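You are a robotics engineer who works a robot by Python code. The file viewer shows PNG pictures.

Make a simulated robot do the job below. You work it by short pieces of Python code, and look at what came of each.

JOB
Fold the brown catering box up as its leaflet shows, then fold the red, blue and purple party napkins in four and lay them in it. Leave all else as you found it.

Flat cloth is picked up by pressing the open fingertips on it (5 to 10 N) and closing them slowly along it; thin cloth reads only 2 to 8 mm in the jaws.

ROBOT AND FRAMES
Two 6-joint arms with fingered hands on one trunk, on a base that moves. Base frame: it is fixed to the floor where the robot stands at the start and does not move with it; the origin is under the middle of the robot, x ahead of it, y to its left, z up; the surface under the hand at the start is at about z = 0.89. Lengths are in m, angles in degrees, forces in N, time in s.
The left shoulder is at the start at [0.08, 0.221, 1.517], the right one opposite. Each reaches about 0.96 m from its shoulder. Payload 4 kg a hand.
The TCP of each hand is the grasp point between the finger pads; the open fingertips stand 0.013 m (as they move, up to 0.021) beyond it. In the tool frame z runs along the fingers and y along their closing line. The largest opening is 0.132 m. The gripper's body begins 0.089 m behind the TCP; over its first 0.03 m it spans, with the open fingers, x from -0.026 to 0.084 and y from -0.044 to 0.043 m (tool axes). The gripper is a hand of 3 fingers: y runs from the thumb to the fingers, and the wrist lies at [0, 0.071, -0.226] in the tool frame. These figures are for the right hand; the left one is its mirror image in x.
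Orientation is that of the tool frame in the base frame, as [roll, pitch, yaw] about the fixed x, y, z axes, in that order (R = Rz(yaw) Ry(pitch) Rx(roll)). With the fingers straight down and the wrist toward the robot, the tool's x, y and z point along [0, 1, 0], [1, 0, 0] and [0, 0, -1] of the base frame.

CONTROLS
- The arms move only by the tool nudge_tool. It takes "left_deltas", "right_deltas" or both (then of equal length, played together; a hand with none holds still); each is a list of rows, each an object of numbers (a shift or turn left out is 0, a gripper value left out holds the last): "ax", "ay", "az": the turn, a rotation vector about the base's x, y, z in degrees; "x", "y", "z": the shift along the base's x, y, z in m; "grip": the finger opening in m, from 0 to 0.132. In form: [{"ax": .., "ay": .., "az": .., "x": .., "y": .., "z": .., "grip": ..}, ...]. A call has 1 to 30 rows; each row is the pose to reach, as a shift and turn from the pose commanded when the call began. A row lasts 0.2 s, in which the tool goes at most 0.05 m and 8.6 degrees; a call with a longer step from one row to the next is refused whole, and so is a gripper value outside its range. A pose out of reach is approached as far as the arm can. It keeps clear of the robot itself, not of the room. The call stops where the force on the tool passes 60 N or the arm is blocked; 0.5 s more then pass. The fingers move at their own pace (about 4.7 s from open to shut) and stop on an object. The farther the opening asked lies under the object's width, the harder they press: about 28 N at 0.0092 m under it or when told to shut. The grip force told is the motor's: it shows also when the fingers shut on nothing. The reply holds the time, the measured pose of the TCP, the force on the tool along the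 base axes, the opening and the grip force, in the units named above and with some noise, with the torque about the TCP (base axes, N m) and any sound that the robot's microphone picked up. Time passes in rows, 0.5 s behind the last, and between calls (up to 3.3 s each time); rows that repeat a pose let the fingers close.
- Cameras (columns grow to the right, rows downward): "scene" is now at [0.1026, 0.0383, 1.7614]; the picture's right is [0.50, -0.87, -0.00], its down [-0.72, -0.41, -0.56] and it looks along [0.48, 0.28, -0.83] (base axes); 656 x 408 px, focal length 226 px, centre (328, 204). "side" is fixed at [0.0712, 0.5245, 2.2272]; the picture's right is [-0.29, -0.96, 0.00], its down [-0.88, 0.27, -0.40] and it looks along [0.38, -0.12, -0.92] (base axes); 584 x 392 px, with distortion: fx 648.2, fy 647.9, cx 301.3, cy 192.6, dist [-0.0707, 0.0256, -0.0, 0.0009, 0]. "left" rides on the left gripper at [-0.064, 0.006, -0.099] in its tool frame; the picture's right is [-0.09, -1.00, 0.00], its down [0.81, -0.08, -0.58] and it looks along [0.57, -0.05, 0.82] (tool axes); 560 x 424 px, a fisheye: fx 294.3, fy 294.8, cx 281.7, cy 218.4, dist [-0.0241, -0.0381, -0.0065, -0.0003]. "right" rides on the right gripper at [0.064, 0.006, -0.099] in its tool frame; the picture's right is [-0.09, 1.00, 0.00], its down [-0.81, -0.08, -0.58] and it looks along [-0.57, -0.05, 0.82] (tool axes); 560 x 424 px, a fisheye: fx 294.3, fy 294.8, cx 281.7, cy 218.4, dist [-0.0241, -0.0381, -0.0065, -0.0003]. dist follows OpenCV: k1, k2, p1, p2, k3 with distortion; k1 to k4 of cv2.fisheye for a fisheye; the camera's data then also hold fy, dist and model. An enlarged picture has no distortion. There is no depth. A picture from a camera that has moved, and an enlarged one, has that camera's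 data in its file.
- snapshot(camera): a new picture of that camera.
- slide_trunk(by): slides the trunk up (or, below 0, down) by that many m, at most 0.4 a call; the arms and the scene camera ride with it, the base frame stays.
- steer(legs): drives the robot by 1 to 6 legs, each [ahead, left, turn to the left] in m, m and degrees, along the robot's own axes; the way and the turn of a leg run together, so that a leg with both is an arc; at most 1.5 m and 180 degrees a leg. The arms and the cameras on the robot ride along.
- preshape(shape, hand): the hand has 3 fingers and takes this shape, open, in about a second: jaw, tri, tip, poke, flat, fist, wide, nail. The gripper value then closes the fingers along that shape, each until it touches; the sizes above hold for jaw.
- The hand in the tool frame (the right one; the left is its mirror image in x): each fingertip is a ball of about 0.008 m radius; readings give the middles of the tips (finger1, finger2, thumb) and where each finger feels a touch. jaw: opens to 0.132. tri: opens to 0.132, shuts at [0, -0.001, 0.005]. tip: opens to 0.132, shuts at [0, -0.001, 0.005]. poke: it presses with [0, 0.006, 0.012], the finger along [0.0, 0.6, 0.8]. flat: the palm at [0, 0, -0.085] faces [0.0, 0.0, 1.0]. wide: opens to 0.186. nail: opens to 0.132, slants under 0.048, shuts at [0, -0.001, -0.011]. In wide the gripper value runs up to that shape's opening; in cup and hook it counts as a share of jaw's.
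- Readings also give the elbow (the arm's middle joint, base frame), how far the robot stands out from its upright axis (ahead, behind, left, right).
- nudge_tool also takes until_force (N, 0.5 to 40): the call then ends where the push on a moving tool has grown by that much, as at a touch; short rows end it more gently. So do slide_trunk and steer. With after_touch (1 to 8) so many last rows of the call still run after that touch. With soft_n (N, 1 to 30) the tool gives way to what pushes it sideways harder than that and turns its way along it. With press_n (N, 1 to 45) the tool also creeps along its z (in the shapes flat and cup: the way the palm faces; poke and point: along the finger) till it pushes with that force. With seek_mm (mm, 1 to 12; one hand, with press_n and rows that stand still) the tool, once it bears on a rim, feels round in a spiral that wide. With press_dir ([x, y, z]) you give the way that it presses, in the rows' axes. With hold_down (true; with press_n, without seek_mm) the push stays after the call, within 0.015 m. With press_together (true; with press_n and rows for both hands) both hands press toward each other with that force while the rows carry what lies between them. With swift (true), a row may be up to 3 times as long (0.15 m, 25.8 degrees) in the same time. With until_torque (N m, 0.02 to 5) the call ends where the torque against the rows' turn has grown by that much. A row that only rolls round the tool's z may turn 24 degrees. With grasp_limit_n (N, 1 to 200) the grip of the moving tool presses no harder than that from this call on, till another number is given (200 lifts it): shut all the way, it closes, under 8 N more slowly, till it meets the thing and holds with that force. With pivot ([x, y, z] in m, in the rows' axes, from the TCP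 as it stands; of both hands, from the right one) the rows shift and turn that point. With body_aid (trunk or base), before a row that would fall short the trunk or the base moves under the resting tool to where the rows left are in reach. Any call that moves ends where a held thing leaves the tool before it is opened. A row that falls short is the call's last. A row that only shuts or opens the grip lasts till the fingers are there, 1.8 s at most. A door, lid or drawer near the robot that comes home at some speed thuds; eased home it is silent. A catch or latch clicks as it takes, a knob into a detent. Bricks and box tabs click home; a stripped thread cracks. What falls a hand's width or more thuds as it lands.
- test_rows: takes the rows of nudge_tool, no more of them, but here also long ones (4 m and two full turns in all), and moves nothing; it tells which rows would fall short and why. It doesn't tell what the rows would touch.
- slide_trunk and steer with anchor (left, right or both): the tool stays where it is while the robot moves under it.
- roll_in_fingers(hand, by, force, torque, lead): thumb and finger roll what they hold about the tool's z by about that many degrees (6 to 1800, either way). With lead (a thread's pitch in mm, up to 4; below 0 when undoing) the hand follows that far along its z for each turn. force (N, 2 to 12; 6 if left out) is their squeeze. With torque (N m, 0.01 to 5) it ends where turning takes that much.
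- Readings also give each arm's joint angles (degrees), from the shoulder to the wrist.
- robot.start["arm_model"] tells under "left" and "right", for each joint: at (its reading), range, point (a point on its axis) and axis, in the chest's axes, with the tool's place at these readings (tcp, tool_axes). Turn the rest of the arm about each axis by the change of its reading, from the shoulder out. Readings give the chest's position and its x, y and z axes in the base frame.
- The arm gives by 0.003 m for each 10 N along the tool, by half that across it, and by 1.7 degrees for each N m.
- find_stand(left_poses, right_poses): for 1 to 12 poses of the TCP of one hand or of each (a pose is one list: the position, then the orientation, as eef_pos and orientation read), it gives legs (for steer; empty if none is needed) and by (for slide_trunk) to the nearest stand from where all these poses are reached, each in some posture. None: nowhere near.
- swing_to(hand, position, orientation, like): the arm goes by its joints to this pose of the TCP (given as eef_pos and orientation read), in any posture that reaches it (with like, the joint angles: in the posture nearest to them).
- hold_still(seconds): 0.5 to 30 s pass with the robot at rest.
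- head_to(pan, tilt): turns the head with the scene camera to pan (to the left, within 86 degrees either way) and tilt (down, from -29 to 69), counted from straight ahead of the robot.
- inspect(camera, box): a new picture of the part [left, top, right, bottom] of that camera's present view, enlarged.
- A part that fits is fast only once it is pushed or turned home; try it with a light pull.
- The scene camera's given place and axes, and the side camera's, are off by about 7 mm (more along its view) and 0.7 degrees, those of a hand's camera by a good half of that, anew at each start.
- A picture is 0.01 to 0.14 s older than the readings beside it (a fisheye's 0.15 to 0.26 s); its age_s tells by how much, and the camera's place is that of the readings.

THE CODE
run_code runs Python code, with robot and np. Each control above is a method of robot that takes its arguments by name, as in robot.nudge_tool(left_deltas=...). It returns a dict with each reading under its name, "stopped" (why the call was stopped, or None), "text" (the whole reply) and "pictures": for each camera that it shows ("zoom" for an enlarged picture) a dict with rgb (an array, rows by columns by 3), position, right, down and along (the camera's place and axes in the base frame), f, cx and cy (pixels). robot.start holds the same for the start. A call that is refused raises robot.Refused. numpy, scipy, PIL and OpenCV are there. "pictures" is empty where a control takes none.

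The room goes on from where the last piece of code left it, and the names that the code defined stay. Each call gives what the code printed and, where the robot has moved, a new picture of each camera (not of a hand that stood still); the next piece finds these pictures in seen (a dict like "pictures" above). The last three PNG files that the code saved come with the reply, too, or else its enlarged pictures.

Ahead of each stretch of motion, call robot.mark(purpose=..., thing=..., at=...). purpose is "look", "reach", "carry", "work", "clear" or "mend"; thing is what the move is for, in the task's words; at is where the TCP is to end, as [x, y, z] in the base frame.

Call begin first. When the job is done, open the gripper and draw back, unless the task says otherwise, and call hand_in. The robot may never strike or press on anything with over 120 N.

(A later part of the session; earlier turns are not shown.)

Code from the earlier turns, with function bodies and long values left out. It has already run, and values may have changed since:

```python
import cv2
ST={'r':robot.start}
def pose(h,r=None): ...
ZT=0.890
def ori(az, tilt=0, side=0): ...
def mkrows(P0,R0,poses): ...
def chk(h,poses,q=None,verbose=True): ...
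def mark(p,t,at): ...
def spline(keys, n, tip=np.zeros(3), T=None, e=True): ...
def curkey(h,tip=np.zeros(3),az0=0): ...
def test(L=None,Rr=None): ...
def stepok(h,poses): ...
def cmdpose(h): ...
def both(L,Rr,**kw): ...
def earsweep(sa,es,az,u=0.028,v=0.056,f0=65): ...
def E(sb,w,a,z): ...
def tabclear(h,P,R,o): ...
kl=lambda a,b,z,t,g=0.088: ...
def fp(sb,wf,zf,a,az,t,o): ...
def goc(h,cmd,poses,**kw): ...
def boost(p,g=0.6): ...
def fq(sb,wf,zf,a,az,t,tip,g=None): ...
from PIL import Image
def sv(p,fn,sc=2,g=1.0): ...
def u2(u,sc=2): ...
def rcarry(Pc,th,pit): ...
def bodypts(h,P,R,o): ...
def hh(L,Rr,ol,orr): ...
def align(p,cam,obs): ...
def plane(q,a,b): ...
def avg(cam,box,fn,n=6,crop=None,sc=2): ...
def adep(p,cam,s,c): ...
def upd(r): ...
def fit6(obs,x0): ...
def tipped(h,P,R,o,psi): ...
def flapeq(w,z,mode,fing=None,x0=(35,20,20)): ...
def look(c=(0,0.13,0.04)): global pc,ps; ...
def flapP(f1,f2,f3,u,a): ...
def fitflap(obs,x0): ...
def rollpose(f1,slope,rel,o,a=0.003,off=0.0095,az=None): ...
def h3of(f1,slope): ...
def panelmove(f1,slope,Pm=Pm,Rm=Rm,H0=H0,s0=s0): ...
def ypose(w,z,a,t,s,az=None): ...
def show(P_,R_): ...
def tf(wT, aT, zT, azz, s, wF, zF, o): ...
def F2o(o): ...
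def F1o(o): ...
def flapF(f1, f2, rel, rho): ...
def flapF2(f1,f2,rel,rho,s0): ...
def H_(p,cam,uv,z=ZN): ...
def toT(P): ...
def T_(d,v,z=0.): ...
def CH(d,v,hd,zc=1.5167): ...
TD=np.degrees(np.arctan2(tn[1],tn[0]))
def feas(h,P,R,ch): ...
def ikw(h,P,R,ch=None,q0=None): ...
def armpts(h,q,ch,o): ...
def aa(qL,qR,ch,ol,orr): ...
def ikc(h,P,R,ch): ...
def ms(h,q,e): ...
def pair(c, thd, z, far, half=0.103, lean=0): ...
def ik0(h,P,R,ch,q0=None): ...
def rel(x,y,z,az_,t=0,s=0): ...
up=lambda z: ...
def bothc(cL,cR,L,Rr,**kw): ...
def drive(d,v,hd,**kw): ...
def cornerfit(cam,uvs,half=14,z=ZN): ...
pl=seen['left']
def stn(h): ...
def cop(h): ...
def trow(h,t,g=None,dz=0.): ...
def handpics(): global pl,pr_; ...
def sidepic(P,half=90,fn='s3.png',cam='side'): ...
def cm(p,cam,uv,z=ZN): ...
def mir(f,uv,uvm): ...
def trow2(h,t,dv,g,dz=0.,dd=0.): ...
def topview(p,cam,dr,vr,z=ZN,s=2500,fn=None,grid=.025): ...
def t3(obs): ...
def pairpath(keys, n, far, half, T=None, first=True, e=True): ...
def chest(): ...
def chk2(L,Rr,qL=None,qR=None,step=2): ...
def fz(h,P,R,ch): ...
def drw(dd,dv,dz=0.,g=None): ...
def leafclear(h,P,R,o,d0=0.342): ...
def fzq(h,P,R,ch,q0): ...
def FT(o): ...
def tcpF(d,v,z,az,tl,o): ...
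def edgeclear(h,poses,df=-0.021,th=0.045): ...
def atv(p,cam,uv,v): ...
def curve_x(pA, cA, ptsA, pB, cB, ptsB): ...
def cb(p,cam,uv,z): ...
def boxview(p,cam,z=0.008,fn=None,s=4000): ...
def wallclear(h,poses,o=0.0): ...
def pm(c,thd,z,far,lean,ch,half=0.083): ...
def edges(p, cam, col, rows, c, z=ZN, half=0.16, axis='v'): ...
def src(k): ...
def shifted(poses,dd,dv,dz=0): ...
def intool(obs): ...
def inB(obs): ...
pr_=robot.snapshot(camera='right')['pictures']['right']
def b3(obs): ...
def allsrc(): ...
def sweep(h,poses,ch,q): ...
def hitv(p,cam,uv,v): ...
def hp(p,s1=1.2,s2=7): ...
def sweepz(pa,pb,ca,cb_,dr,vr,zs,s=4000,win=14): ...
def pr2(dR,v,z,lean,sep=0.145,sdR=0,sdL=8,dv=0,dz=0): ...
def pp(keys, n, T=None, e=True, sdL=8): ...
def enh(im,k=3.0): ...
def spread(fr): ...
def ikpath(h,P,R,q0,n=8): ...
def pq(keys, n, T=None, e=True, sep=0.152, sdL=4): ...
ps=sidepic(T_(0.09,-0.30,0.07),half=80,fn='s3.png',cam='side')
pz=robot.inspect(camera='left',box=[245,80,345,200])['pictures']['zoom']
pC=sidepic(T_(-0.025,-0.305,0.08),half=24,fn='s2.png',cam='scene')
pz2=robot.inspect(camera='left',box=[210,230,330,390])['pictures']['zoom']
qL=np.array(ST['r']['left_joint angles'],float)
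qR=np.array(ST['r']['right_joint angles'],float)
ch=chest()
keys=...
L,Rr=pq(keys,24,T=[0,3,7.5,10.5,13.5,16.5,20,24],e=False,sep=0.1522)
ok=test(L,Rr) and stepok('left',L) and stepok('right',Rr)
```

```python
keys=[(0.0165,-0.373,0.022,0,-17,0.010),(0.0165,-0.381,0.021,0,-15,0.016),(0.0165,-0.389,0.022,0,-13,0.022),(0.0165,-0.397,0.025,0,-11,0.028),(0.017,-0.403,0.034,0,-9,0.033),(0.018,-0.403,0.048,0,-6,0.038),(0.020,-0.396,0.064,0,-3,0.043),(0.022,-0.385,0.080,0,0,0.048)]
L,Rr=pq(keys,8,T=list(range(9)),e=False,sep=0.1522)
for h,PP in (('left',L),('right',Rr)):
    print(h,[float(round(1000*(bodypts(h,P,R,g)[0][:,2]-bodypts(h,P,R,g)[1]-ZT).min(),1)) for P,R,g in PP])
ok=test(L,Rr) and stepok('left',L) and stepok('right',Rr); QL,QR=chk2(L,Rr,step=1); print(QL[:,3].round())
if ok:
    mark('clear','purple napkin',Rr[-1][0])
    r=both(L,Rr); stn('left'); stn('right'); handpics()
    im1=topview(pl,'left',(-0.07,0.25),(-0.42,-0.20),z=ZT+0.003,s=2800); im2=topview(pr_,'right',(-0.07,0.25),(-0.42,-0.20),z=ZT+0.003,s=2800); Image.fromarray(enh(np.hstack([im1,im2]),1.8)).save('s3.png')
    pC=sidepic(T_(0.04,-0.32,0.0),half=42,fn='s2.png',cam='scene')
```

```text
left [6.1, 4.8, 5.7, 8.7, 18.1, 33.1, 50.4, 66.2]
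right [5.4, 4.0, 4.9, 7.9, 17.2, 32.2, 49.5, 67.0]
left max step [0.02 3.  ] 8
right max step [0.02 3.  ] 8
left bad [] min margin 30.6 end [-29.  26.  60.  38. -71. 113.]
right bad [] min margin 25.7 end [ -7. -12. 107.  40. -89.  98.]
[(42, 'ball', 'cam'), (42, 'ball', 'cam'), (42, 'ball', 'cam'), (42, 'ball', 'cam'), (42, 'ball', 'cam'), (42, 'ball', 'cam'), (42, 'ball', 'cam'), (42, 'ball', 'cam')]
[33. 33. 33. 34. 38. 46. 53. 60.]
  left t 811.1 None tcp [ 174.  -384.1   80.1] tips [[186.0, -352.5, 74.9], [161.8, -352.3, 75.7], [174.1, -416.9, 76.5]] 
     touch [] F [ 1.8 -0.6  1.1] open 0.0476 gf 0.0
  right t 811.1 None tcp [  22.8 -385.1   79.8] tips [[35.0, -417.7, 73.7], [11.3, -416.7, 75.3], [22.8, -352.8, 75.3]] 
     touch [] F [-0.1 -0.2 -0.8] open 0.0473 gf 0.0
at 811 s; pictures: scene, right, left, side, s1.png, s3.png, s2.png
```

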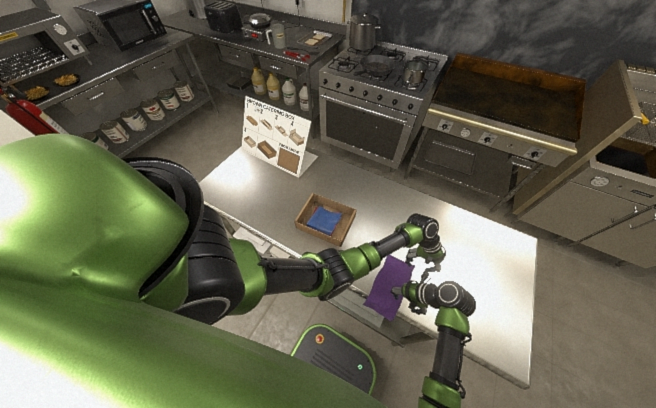

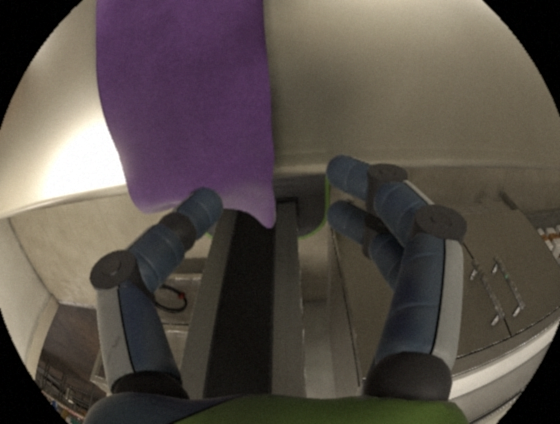

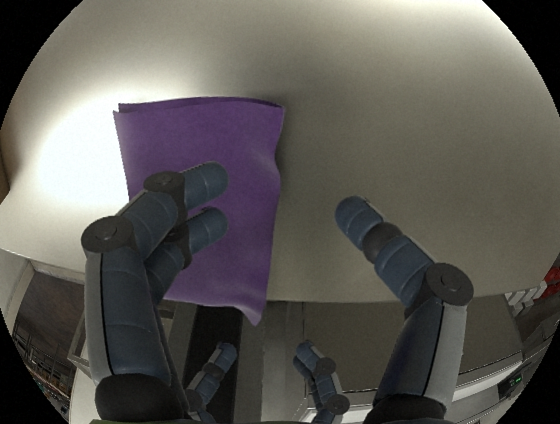

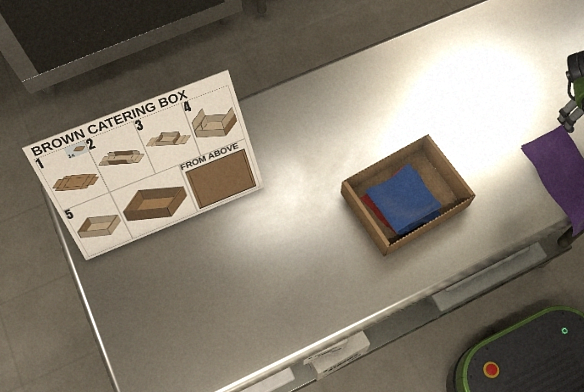

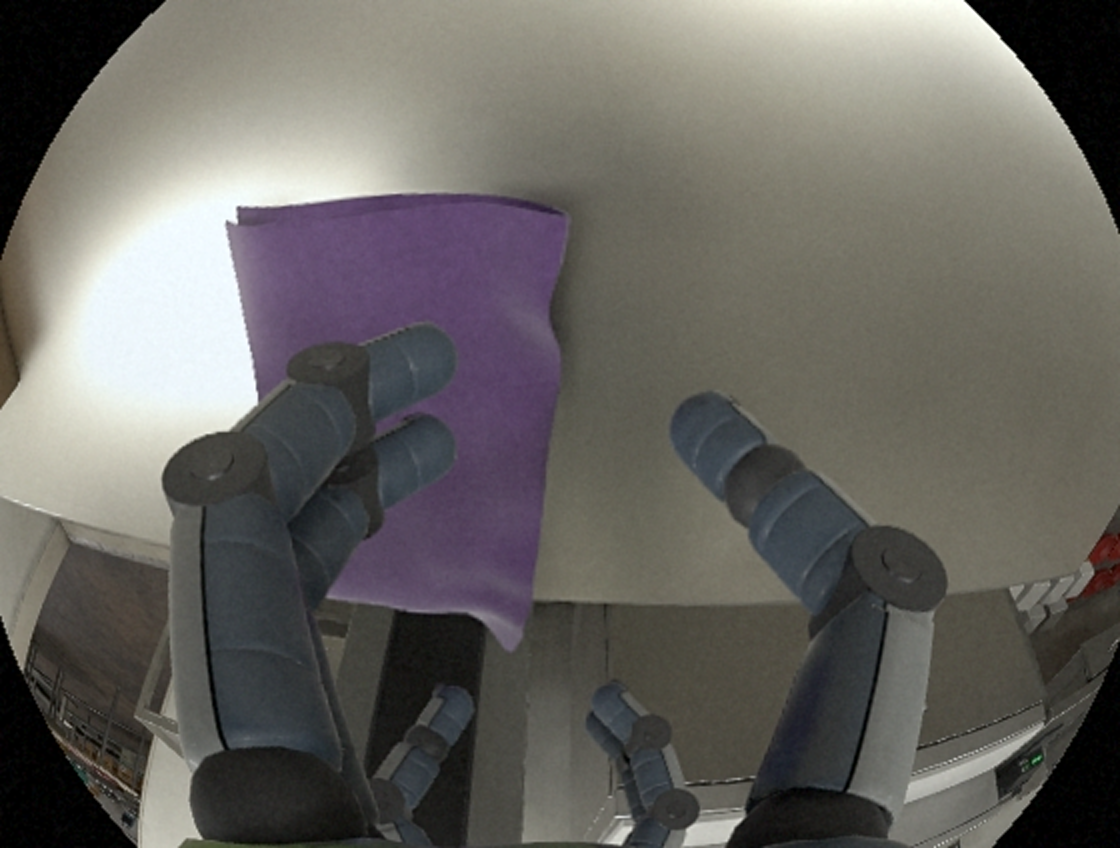

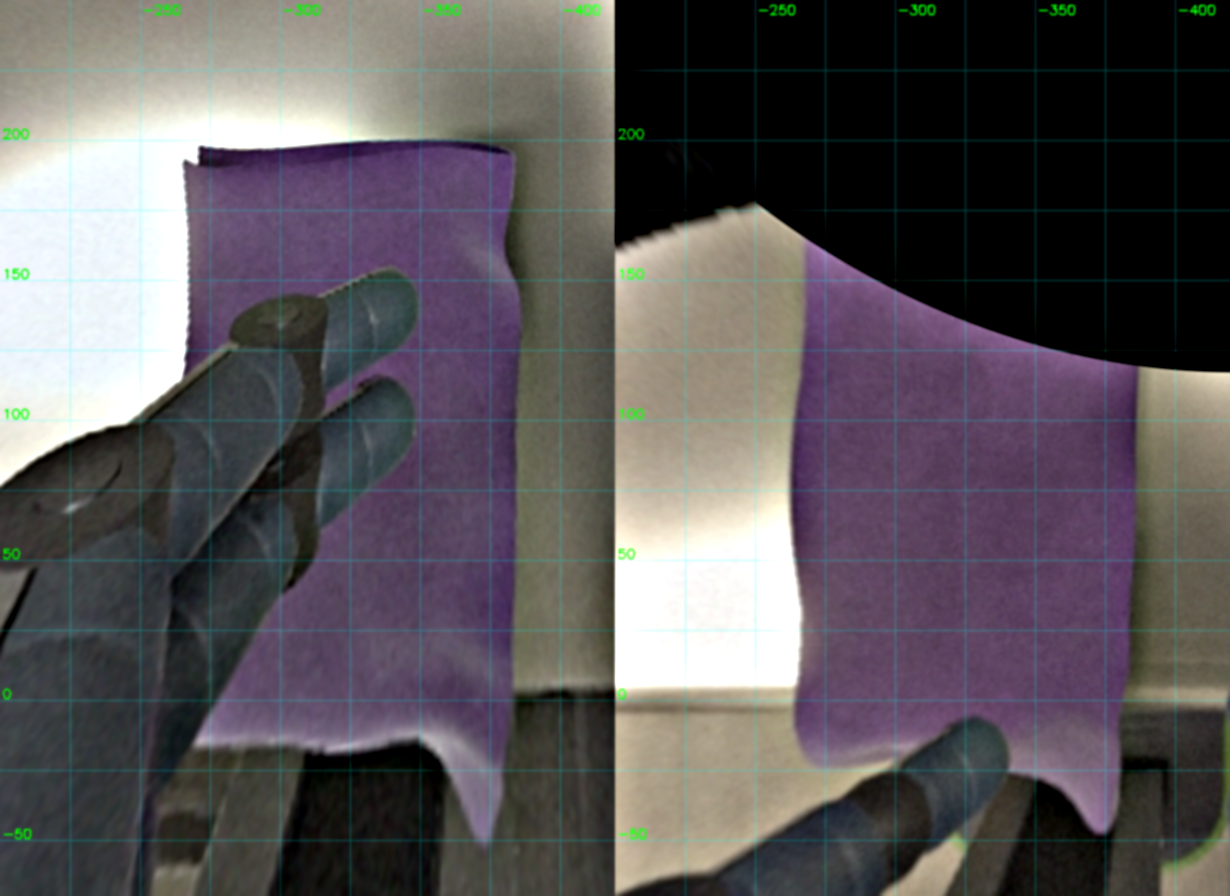

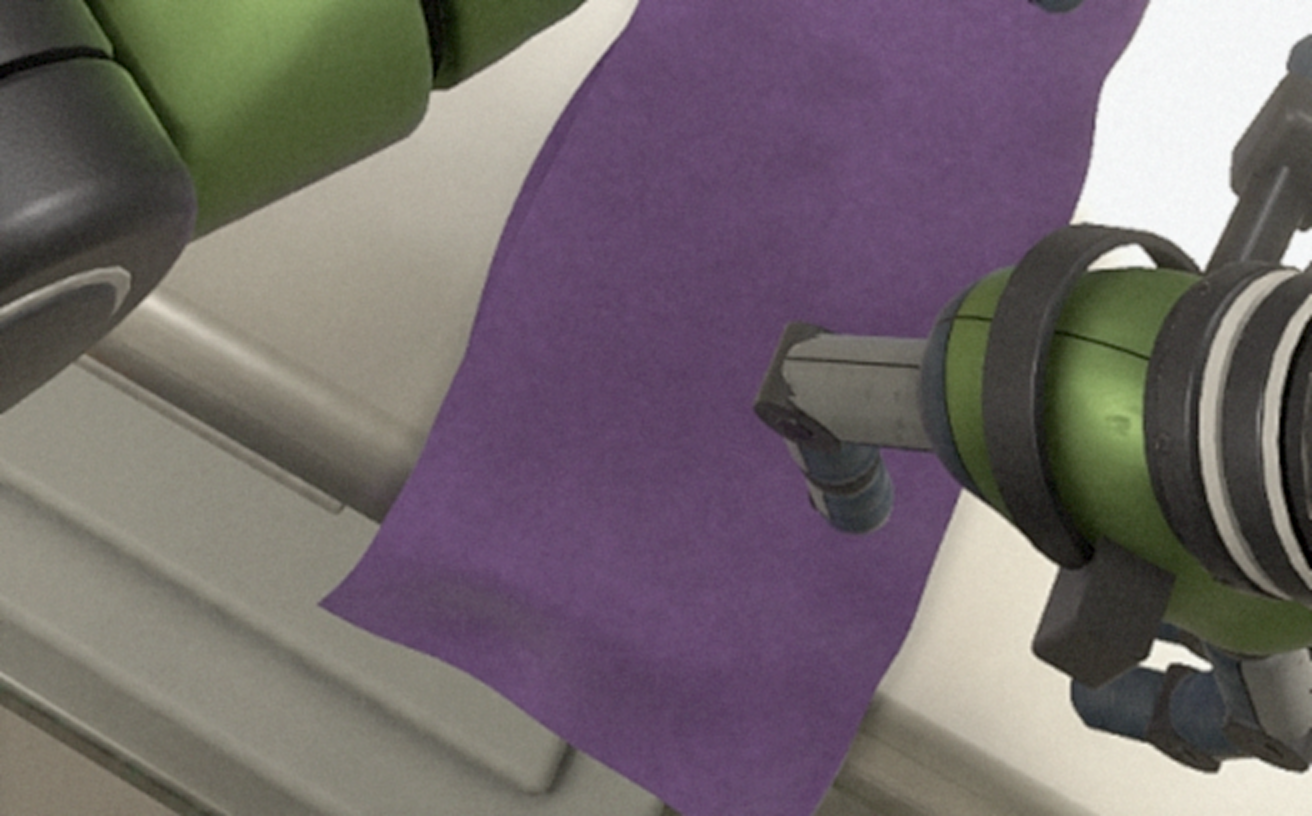

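```python
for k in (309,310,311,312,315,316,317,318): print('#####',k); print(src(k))
pC=sidepic(T_(-0.02,-0.325,-0.01),half=30,fn='s1.png',cam='scene')
ps=sidepic(T_(-0.0,-0.29,-0.01),half=45,fn='s2.png',cam='side')
```

```text
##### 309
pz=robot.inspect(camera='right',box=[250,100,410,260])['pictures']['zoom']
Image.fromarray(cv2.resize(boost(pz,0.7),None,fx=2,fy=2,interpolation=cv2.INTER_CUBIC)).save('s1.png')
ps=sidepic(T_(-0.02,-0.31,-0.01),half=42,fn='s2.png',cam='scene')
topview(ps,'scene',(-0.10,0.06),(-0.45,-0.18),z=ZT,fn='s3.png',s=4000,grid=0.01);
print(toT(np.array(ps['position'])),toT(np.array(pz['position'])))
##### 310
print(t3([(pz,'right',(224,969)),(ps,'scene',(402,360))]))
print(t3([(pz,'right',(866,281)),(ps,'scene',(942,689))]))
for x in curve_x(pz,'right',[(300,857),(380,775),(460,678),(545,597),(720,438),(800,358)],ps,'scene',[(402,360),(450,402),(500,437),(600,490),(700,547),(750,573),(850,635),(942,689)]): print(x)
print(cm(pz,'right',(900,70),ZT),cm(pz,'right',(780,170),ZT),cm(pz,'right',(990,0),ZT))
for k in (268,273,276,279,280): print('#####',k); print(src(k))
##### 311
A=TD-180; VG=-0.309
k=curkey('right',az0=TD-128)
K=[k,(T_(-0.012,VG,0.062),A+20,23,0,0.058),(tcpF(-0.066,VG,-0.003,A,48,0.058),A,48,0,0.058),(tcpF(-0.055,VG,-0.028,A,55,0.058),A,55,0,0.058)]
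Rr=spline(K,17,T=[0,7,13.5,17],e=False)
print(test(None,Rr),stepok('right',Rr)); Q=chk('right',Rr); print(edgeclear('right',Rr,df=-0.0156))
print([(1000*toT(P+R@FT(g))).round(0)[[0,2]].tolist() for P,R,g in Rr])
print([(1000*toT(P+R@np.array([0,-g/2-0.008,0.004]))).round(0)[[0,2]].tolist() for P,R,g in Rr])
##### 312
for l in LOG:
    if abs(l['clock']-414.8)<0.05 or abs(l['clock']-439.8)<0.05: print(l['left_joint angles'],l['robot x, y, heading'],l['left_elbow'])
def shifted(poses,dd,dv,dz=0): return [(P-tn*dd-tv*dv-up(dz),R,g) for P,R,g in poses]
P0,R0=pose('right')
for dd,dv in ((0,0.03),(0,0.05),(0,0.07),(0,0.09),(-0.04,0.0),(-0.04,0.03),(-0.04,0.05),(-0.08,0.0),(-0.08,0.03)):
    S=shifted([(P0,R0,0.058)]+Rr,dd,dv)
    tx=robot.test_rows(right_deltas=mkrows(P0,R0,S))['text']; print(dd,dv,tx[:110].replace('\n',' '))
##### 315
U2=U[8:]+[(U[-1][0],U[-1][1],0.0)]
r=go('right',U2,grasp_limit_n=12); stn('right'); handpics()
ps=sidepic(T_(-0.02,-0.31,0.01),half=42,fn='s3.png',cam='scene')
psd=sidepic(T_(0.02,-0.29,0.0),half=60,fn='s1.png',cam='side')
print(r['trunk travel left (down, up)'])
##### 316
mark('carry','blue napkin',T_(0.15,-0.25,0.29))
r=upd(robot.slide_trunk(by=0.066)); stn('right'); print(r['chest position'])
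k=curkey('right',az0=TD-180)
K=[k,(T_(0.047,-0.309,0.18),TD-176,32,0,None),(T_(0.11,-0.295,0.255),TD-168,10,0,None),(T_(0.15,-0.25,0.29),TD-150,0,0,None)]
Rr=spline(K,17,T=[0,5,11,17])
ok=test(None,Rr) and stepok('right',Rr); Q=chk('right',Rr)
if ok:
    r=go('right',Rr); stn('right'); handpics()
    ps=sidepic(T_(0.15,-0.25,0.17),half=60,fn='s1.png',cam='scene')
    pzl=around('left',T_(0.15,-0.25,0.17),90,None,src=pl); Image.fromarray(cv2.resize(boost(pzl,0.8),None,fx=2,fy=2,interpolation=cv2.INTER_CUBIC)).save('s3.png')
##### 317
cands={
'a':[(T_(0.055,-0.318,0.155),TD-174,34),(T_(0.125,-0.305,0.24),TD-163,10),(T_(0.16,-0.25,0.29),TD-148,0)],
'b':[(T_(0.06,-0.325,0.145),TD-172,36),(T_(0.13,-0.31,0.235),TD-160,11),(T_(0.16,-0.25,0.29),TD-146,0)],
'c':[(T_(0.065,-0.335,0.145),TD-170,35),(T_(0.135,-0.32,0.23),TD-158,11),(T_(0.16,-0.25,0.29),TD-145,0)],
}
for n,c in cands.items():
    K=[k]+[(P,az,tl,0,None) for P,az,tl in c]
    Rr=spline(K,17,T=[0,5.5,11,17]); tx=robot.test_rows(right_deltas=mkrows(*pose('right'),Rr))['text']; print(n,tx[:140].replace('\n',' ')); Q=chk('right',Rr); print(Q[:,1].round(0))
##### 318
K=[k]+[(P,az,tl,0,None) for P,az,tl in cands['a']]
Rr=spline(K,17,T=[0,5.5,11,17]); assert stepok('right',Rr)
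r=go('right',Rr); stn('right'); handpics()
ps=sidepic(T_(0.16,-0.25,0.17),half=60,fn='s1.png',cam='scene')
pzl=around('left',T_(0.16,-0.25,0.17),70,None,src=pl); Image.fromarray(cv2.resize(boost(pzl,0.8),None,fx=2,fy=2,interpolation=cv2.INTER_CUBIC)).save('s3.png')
at 811 s; pictures: s1.png, s2.png
```

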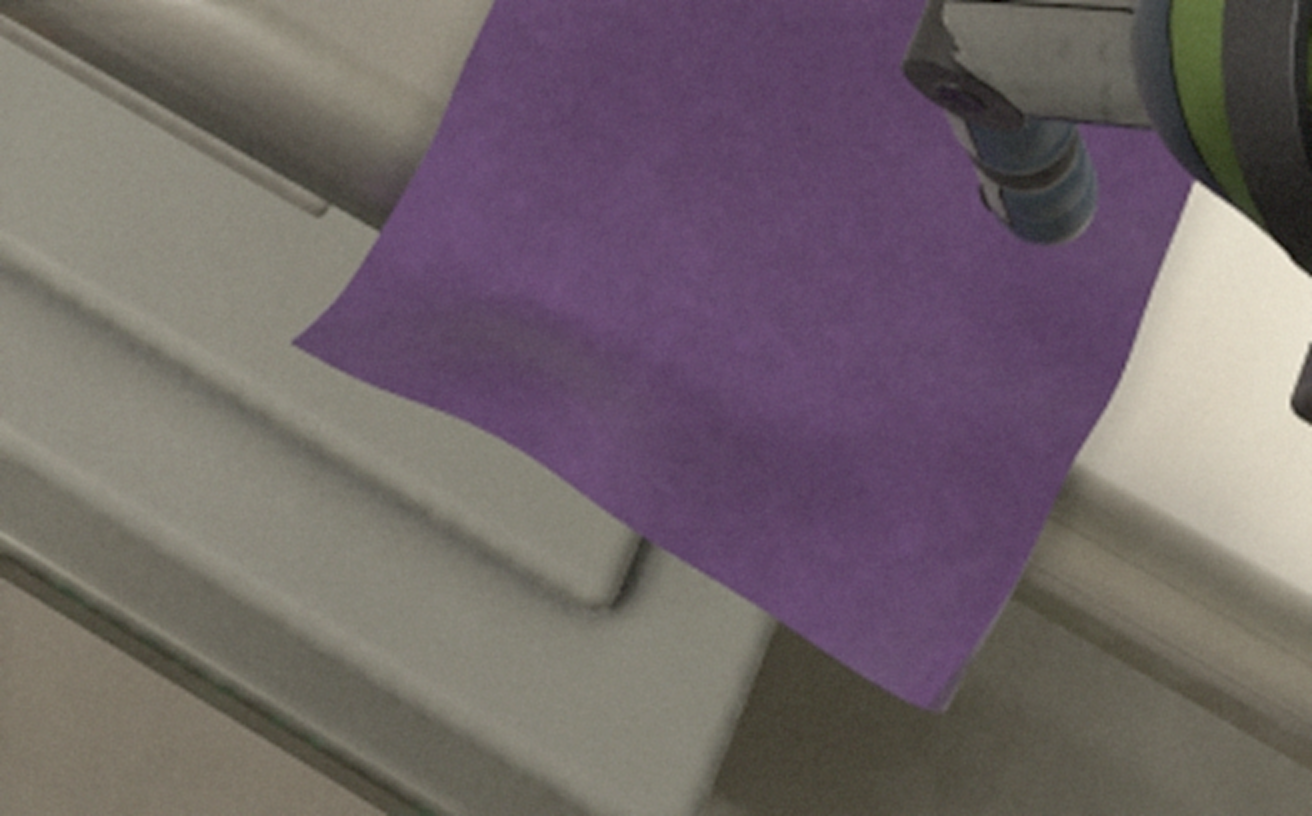

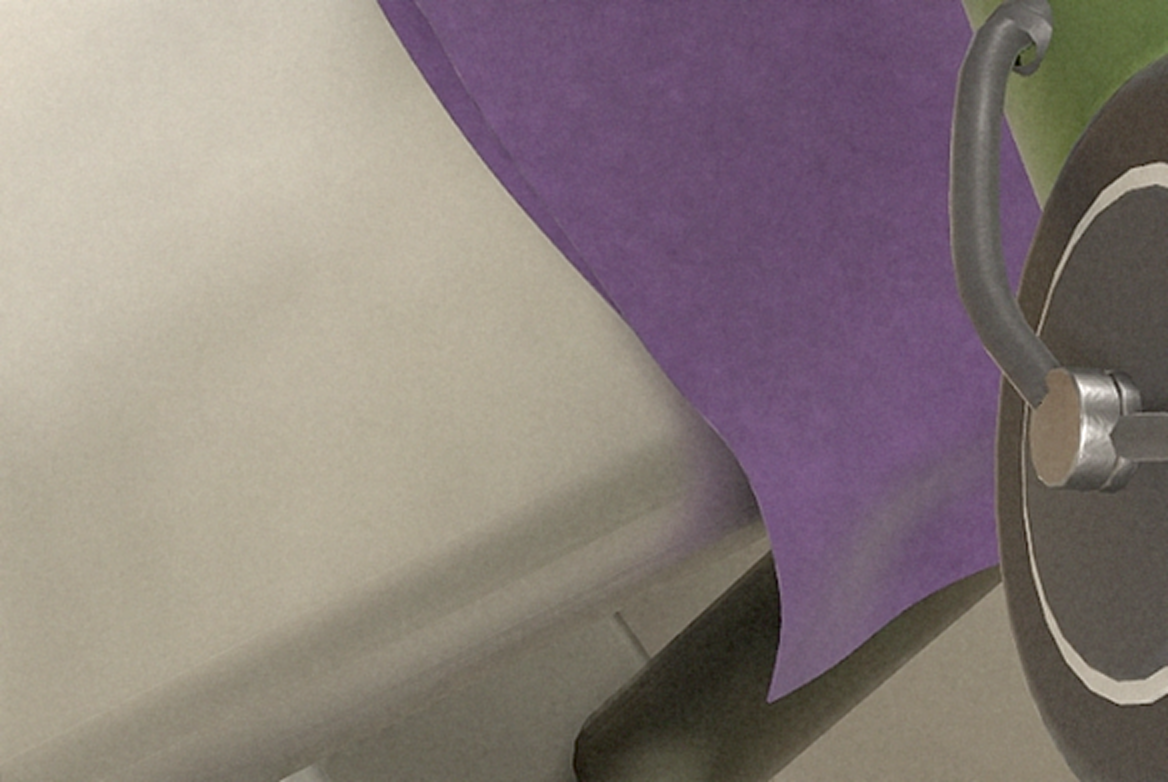

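```python
print('hem corner',t3([(pC,'scene',(292,343)),(ps,'side',(768,703))]))
for x in curve_x(ps,'side',[(830,667),(880,628),(930,595),(990,570)],pC,'scene',[(292,343),(370,383),(450,413),(530,457),(630,525),(700,572),(780,620),(860,672),(935,712)]): print(x)
print('fold corner',t3([(pC,'scene',(938,712)),(pr_,'right',(541,455)),(pl,'left',(513,651))]))
pz=robot.inspect(camera='right',box=[110,130,300,260])['pictures']['zoom']
Image.fromarray(enh(cv2.resize(boost(pz,0.6),None,fx=2,fy=2,interpolation=cv2.INTER_CUBIC),1.6)).save('s3.png')
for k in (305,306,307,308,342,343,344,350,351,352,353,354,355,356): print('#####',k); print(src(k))
```

```text
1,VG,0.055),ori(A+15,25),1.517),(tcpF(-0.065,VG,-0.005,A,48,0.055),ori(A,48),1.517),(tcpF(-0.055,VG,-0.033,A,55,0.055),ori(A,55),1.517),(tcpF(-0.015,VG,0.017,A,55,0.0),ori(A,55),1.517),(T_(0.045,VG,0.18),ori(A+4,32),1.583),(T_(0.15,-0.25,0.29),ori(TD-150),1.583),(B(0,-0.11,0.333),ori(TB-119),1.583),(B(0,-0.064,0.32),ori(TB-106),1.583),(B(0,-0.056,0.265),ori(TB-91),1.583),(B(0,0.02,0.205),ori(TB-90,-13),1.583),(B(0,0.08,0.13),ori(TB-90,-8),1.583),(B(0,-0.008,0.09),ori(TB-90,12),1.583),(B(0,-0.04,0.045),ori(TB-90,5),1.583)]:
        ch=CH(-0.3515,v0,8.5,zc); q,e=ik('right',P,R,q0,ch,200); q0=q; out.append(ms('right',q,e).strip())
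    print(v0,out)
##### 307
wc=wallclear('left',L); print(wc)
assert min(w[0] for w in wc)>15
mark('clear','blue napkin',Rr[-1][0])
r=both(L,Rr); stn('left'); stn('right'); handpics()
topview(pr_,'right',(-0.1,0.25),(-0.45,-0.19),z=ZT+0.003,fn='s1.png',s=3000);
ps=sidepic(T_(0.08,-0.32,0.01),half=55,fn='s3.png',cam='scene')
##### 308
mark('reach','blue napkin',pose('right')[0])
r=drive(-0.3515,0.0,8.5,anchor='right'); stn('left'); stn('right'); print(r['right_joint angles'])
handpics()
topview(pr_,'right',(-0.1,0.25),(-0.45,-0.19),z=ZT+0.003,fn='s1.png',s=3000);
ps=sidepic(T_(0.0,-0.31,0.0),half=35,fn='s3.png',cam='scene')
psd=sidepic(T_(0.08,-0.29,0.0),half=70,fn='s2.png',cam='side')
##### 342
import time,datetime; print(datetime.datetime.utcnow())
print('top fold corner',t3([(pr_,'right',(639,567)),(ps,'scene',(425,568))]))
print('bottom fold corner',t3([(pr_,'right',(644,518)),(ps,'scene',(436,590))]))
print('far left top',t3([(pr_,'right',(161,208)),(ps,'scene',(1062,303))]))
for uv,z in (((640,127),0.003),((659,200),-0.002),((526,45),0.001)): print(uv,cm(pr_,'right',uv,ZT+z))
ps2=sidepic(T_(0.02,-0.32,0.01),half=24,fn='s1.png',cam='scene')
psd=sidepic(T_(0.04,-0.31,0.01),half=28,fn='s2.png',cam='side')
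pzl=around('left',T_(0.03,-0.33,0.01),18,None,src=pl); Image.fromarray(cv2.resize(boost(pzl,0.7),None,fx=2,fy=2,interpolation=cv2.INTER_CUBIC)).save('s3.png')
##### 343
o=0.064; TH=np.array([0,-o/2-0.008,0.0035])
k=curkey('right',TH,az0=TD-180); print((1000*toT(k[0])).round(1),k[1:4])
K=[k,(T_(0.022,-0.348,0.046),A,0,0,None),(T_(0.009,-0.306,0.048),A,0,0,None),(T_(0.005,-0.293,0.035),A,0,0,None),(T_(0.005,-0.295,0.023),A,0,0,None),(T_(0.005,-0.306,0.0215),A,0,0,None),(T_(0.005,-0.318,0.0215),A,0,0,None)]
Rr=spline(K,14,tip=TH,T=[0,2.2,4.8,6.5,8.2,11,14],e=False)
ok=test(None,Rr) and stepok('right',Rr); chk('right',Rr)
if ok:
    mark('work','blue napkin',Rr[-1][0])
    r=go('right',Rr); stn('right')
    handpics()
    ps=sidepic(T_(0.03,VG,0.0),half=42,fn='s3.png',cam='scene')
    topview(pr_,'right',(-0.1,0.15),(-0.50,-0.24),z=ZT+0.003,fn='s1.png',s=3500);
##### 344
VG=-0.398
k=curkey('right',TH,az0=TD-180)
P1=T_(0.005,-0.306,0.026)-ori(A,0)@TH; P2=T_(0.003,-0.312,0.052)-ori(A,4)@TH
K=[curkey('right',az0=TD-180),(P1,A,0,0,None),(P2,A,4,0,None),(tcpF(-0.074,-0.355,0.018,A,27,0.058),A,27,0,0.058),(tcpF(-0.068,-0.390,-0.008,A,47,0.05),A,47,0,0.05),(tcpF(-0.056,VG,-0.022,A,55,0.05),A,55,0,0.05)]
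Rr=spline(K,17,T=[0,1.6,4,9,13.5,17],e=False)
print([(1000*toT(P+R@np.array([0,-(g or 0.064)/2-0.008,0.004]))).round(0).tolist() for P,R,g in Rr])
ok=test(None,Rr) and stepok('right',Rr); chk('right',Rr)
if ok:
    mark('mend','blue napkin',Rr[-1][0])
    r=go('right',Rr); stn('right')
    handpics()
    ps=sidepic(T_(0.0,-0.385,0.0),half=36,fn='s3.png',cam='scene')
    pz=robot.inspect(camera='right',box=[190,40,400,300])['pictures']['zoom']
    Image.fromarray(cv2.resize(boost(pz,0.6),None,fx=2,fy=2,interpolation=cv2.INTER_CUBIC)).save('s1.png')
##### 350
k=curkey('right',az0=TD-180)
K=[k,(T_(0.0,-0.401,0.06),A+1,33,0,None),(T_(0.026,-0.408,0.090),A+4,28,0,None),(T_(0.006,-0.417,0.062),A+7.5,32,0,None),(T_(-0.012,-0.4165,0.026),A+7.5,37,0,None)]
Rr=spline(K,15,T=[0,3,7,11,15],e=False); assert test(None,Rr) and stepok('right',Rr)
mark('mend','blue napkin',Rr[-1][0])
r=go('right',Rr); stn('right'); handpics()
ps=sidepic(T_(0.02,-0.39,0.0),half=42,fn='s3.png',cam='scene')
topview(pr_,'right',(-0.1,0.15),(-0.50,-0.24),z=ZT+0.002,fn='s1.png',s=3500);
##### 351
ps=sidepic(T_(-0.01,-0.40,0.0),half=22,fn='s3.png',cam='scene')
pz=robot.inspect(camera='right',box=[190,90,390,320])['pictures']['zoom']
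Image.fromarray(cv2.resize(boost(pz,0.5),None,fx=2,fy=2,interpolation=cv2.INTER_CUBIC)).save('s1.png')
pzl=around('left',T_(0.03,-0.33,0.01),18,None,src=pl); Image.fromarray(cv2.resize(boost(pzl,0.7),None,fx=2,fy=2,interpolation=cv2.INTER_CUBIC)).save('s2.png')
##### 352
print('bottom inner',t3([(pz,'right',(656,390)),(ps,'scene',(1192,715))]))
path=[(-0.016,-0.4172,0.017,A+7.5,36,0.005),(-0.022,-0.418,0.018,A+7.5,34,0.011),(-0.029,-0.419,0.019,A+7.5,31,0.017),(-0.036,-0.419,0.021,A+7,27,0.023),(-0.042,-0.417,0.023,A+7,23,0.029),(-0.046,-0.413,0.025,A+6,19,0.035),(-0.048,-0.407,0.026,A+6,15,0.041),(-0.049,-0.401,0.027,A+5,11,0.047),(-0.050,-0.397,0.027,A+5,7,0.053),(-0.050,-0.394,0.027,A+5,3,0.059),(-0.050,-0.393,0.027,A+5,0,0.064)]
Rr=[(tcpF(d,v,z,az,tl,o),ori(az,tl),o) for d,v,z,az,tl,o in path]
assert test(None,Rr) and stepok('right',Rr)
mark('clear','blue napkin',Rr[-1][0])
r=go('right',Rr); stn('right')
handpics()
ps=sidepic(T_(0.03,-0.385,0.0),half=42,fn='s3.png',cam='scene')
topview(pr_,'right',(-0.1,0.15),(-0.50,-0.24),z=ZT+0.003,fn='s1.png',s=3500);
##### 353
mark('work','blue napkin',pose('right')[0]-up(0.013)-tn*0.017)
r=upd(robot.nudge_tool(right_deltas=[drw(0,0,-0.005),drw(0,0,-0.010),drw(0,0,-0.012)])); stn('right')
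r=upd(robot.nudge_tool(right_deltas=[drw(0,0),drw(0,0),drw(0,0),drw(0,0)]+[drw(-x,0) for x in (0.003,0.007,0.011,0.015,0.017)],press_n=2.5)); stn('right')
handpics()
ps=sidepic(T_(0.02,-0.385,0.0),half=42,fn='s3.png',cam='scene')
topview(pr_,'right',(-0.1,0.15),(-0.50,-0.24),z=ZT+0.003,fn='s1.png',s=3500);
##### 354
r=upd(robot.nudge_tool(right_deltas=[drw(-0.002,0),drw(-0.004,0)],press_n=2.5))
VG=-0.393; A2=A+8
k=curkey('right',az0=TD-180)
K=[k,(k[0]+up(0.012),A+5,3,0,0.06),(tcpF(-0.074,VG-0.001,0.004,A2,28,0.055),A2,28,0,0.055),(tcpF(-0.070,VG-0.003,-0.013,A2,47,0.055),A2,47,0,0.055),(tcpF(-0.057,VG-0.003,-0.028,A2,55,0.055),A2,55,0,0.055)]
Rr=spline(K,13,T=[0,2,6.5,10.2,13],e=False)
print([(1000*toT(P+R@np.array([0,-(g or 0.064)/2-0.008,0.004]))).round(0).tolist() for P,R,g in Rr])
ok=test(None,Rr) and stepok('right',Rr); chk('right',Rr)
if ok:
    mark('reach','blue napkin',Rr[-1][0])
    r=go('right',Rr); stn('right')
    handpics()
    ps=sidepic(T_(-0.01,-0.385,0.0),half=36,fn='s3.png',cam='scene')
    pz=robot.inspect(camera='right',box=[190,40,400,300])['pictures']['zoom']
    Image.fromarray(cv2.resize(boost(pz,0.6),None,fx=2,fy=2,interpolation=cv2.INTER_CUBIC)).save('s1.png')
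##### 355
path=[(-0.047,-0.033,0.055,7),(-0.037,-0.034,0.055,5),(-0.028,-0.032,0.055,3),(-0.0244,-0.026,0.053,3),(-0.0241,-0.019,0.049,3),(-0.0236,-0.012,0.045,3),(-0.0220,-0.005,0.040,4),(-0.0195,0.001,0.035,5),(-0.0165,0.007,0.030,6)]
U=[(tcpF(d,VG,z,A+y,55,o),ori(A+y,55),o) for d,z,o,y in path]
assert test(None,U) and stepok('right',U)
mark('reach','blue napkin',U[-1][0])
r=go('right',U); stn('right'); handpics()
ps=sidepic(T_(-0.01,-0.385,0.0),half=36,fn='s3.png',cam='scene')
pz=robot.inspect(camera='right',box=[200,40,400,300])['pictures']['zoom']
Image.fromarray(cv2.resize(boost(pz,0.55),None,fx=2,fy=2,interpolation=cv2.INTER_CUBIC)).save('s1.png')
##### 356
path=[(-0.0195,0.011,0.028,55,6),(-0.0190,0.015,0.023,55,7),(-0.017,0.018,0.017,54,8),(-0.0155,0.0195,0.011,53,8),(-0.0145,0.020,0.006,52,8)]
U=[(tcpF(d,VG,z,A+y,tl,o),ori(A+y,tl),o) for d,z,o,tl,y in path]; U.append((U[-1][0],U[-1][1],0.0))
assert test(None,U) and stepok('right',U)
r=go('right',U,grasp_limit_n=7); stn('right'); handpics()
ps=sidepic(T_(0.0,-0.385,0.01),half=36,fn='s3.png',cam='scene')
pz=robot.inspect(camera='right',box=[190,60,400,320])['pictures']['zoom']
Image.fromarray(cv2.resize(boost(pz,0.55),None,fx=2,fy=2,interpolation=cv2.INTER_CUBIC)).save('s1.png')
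at 811 s; pictures: s3.png
```

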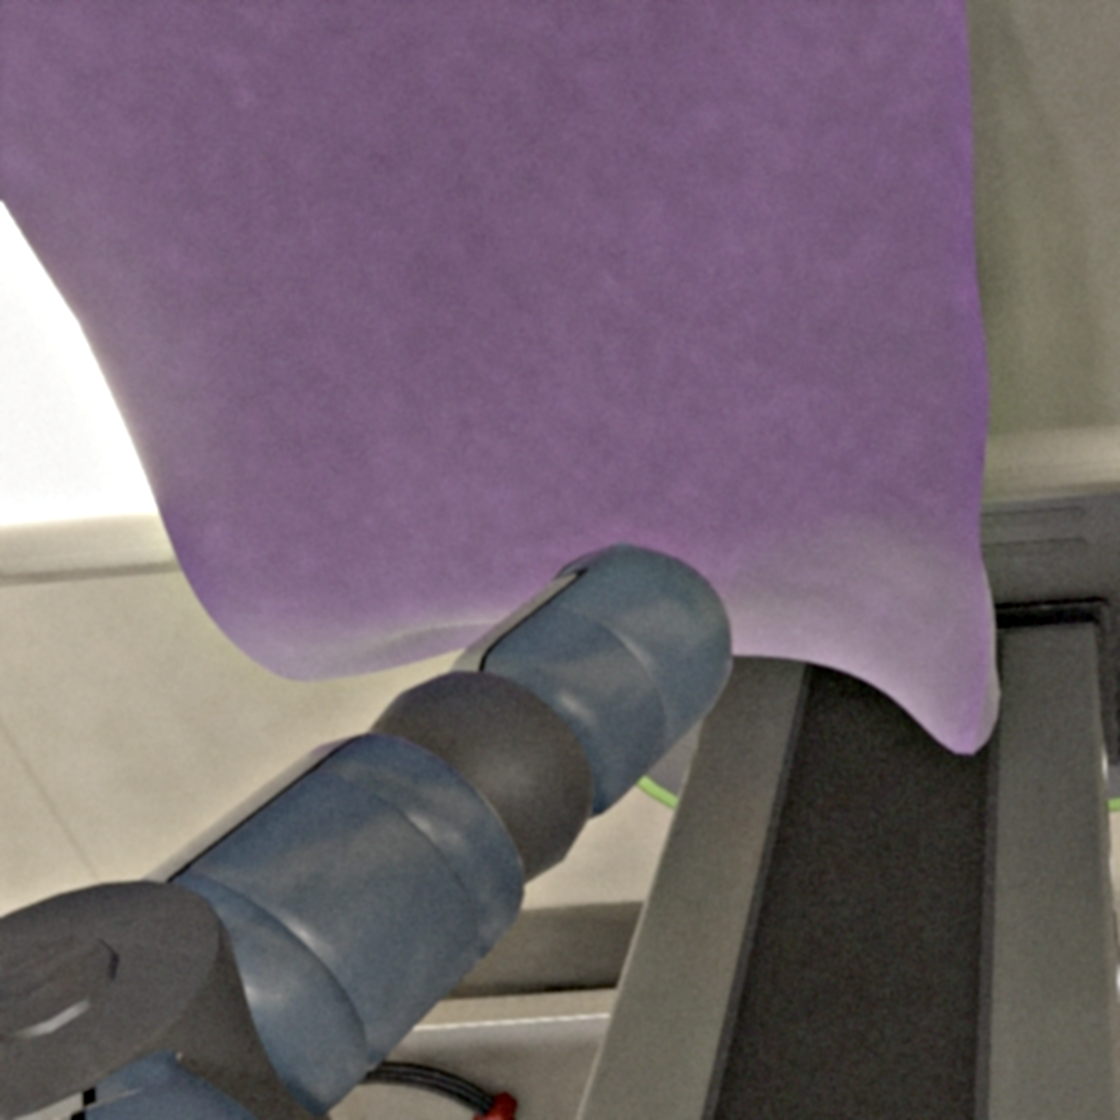

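```python
print('hem corner',t3([(pC,'scene',(292,343)),(ps,'side',(768,703))]))
SC=[(292,343),(370,383),(450,413),(530,457),(630,525),(700,572),(780,620),(860,672),(935,712)]
for x in curve_x(ps,'side',[(830,667),(880,628),(930,595),(990,570)],pC,'scene',SC): print(x)
for x in curve_x(pz,'right',[(740,656),(800,660),(870,682),(920,722)],pC,'scene',SC): print(x)
print('fold corner',t3([(pC,'scene',(938,712)),(pz,'right',(965,753)),(pl,'left',(513,651))]))
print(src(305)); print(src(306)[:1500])
```

```text
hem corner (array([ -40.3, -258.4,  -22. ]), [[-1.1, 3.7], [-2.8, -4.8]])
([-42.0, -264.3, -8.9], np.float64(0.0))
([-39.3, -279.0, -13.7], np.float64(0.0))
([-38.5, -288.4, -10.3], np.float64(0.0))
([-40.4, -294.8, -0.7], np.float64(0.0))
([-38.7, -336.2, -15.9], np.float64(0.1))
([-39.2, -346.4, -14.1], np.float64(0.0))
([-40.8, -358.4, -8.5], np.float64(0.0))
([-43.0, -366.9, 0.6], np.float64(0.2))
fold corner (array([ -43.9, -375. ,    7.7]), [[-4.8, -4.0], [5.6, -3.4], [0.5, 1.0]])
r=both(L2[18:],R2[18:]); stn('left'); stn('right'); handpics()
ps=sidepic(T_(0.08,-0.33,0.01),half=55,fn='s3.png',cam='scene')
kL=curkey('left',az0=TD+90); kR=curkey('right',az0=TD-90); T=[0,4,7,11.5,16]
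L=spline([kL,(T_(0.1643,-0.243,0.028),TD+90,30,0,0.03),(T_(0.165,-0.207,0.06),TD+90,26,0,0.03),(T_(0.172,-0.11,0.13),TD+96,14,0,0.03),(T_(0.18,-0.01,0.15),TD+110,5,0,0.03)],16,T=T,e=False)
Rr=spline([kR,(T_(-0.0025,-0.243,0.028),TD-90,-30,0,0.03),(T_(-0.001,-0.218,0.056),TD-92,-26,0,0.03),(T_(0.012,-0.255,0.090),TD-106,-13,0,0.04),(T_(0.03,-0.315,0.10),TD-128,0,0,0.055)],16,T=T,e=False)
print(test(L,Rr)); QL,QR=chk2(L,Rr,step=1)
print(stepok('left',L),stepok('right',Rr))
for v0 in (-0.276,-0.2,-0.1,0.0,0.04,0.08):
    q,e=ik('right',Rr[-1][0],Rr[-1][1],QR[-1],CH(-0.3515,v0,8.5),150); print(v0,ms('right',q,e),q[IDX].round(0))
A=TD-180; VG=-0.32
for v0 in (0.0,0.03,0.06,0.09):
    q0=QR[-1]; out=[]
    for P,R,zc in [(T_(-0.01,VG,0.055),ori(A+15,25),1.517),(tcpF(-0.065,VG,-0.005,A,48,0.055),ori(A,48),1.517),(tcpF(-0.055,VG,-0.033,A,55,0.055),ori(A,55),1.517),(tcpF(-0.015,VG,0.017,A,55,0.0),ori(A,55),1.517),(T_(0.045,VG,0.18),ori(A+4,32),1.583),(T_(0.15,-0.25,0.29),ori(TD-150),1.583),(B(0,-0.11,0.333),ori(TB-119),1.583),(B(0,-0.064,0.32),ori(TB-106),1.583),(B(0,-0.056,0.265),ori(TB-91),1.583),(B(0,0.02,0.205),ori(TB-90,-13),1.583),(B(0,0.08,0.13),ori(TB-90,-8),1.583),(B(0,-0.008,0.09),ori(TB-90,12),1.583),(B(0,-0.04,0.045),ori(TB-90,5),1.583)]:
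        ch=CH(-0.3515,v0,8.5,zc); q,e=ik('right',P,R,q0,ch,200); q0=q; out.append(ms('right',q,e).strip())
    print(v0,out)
at 811 s; pictures: none, as the robot has not moved
```

```python
A=TD-180; VG=-0.324
kL=curkey('left',az0=TD+90); kR=curkey('right',az0=TD-90)
L=spline([kL,(T_(0.178,-0.27,0.135),TD+93,2,2,0.03),(T_(0.18,-0.12,0.16),TD+101,4,0,0.03),(T_(0.18,-0.01,0.16),TD+110,5,0,0.03)],15,T=[0,5,10.5,15],e=False)
Rr=spline([kR,(T_(0.026,-0.37,0.095),TD-98,0,0,0.055),(T_(0.03,VG-0.006,0.10),TD-128,0,0,0.055)],15,T=[0,5,15],e=False)
print(test(L,Rr),stepok('left',L),stepok('right',Rr)); QL,QR=chk2(L,Rr,step=2); print(min(wallclear('left',L)))
LP,RP=L,Rr
def approach(k,VG,o=0.058):
    K=[k,(T_(-0.012,VG,0.062),A+20,23,0,o),(tcpF(-0.066,VG,-0.003,A,48,o),A,48,0,o),(tcpF(-0.055,VG,-0.028,A,55,o),A,55,0,o)]
    return spline(K,17,T=[0,7,13.5,17],e=False)
pathU=[(-0.047,-0.033,0.058),(-0.038,-0.035,0.058),(-0.030,-0.033,0.058),(-0.026,-0.027,0.058),(-0.0255,-0.020,0.055),(-0.0255,-0.013,0.051),(-0.0255,-0.007,0.046),(-0.0255,-0.002,0.041),(-0.026,0.003,0.036),(-0.0255,0.008,0.031),(-0.024,0.012,0.026),(-0.022,0.014,0.021),(-0.020,0.015,0.016),(-0.018,0.016,0.011),(-0.0165,0.017,0.006)]
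k1=(T_(0.03,VG-0.006,0.10),TD-128,0,0,None)
Ap=approach(k1,VG); U=[(tcpF(d,VG,z,A,55,o),ori(A,55),o) for d,z,o in pathU]
VH=-0.368
H=[(T_(0.03,-0.345,0.10),ori(A+2,45),0),(T_(0.06,-0.36,0.19),ori(A+4,38),0),(T_(0.03,VH+0.005,0.275),ori(A+6,36),0),(T_(-0.072,VH,0.255),ori(A,36),0),(T_(-0.082,VH,0.19),ori(A,36),0),(T_(-0.055,VH,0.125),ori(A,36),0),(T_(0.005,VH,0.10),ori(A,34),0),(T_(0.128,VH,0.10),ori(A,8),0),(T_(-0.016,VH,0.03),ori(A,28),0)]
P0,R0=pose('right'); rx,ry,h0=ST['r']['robot x, y, heading']; b0=toT(np.array([rx,ry,ZT])); print(b0,h0)
for v0 in (0.066,0.09,0.12):
  for dz in (0,-0.06):
    S=shifted([(RP[7][0],RP[7][1],0.055),(RP[-1][0],RP[-1][1],0.055)],0,(v0-b0[1])*0.5,dz*0.5)+shifted([(k1[0],ori(TD-128),0.055)]+Ap[1::3]+[Ap[-1]]+U[::2]+[U[-1]],0,v0-b0[1],dz)+shifted(H,0,v0-b0[1],0)
    tx=robot.test_rows(right_deltas=mkrows(P0,R0,S))['text']; print(v0,dz,len(S),tx[:200].replace('\n',' '))
```

```text
left max step [0.029 2.208] 15
right max step [0.005 3.857] 15
True True True
left bad [] min margin 17.2 end [ 16.  10.  95.  45. -98. 103.]
right bad [] min margin 25.9 end [-22. -15. 113.  21. -63. 146.]
[(43, 'palm', 'cam'), (62, 'palm', 'cam'), (85, 'th2.0', 'cam'), (124, 'th2.0', 'cam'), (162, 'th1.4', 'th2.0'), (192, 'th1.8', 'th2.0'), (224, 'th2.0', 'th2.0'), (258, 'th2.0', 'th2.0')]
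(77, 'f20.0')
[-0.3536 -0.2692  0.    ] 8.3
0.066 0 28 every row is in reach right fingertips at the last pose, as now bent (base frame): [[0.424, -0.659, 0.901], [0.42, -0.635, 0.9], [0.478, -0.638, 0.932]]
0.066 -0.06 28 every row is in reach right fingertips at the last pose, as now bent (base frame): [[0.424, -0.659, 0.901], [0.42, -0.635, 0.9], [0.478, -0.638, 0.932]]
0.09 0 28 every row is in reach right fingertips at the last pose, as now bent (base frame): [[0.427, -0.683, 0.901], [0.424, -0.659, 0.9], [0.482, -0.662, 0.932]]
0.09 -0.06 28 every row is in reach right fingertips at the last pose, as now bent (base frame): [[0.427, -0.683, 0.901], [0.424, -0.659, 0.9], [0.482, -0.662, 0.932]]
0.12 0 28 every row is in reach right fingertips at the last pose, as now bent (base frame): [[0.432, -0.712, 0.901], [0.428, -0.688, 0.9], [0.486, -0.692, 0.932]]
0.12 -0.06 28 every row is in reach right fingertips at the last pose, as now bent (base frame): [[0.432, -0.712, 0.901], [0.428, -0.688, 0.9], [0.486, -0.692, 0.932]]
at 811 s; pictures: scene, side
```

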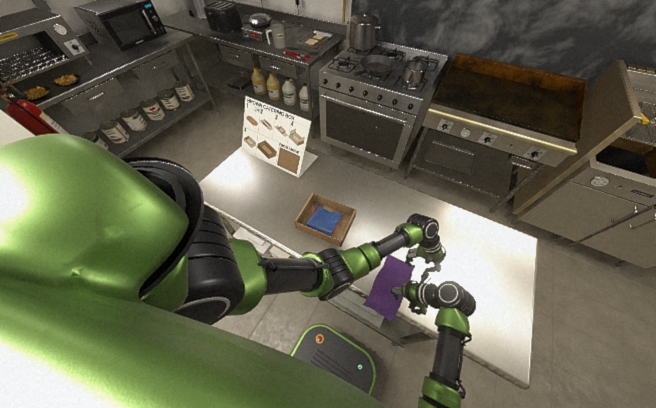

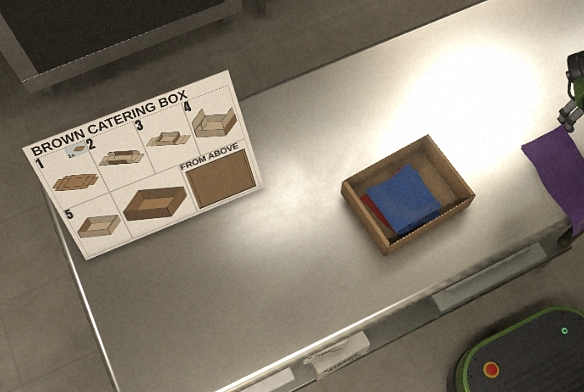

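```python
mark('reach','purple napkin',RP[-1][0])
r=both(LP,RP); stn('left'); stn('right')
r=drive(-0.3520,0.066,8.5,anchor='right'); stn('left'); stn('right'); print(r['chest position'])
k=curkey('right',az0=TD-128); Ap=approach(k,VG)
print(test(None,Ap),stepok('right',Ap)); chk('right',Ap); print(edgeclear('right',Ap,df=-0.0125))
handpics()
pC=sidepic(T_(0.0,-0.325,0.0),half=36,fn='s3.png',cam='scene')
ps=sidepic(T_(0.02,-0.29,-0.01),half=60,fn='s1.png',cam='side')
```

```text
left t 815.1 None tcp [180.2  -9.6 159.9] tips [[183.3, 15.6, 152.7], [160.6, 7.9, 152.9], [188.2, -32.4, 157.8]] 
     touch [] F [ 1.4 -2.1  2.2] open 0.0304 gf 0.1
  right t 815.1 None tcp [  30.  -328.9   99.7] tips [[17.8, -363.8, 94.5], [-0.7, -348.9, 95.0], [52.2, -300.0, 95.6]] 
     touch [] F [ 0.4  0.  -0.6] open 0.0545 gf 0.1
leg [0.    0.335] 0.2
t 822.3 None at [-0.3545  0.0634  0.    ] 8.6
  left t 822.3 None tcp [179.2 324.8 160.3] tips [[182.2, 350.0, 153.1], [159.5, 342.2, 153.3], [187.3, 302.1, 158.2]] 
     touch [] F [ 1.2 -1.4  2.3] open 0.0304 gf 0.0
  right t 822.3 None tcp [  30.1 -331.4   99.9] tips [[18.0, -366.4, 94.7], [-0.5, -351.6, 95.2], [52.1, -302.4, 95.8]] 
     touch [] F [ 0.2  0.3 -0.3] open 0.0545 gf 0.1
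[0.0016, 0.0638, 1.5797]
right max step [0.009 6.12 ] 17
True True
right bad [] min margin 19.4 end [ 86. -17.  69.  96. -90.  51.]
[(79, 'f10.0'), (72, 'f10.0'), (64, 'f10.0'), (57, 'f10.0'), (51, 'f10.0'), (46, 'f10.0'), (42, 'f10.0'), (40, 'f10.0'), (40, 'f10.0'), (41, 'f10.0'), (43, 'f10.0'), (45, 'f10.0'), (46, 'f10.0'), (43, 'th0.0'), (38, 'th0.0'), (32, 'th0.0'), (26, 'th0.0')]
at 822 s; pictures: scene, right, left, side, s2.png, s3.png, s1.png
```

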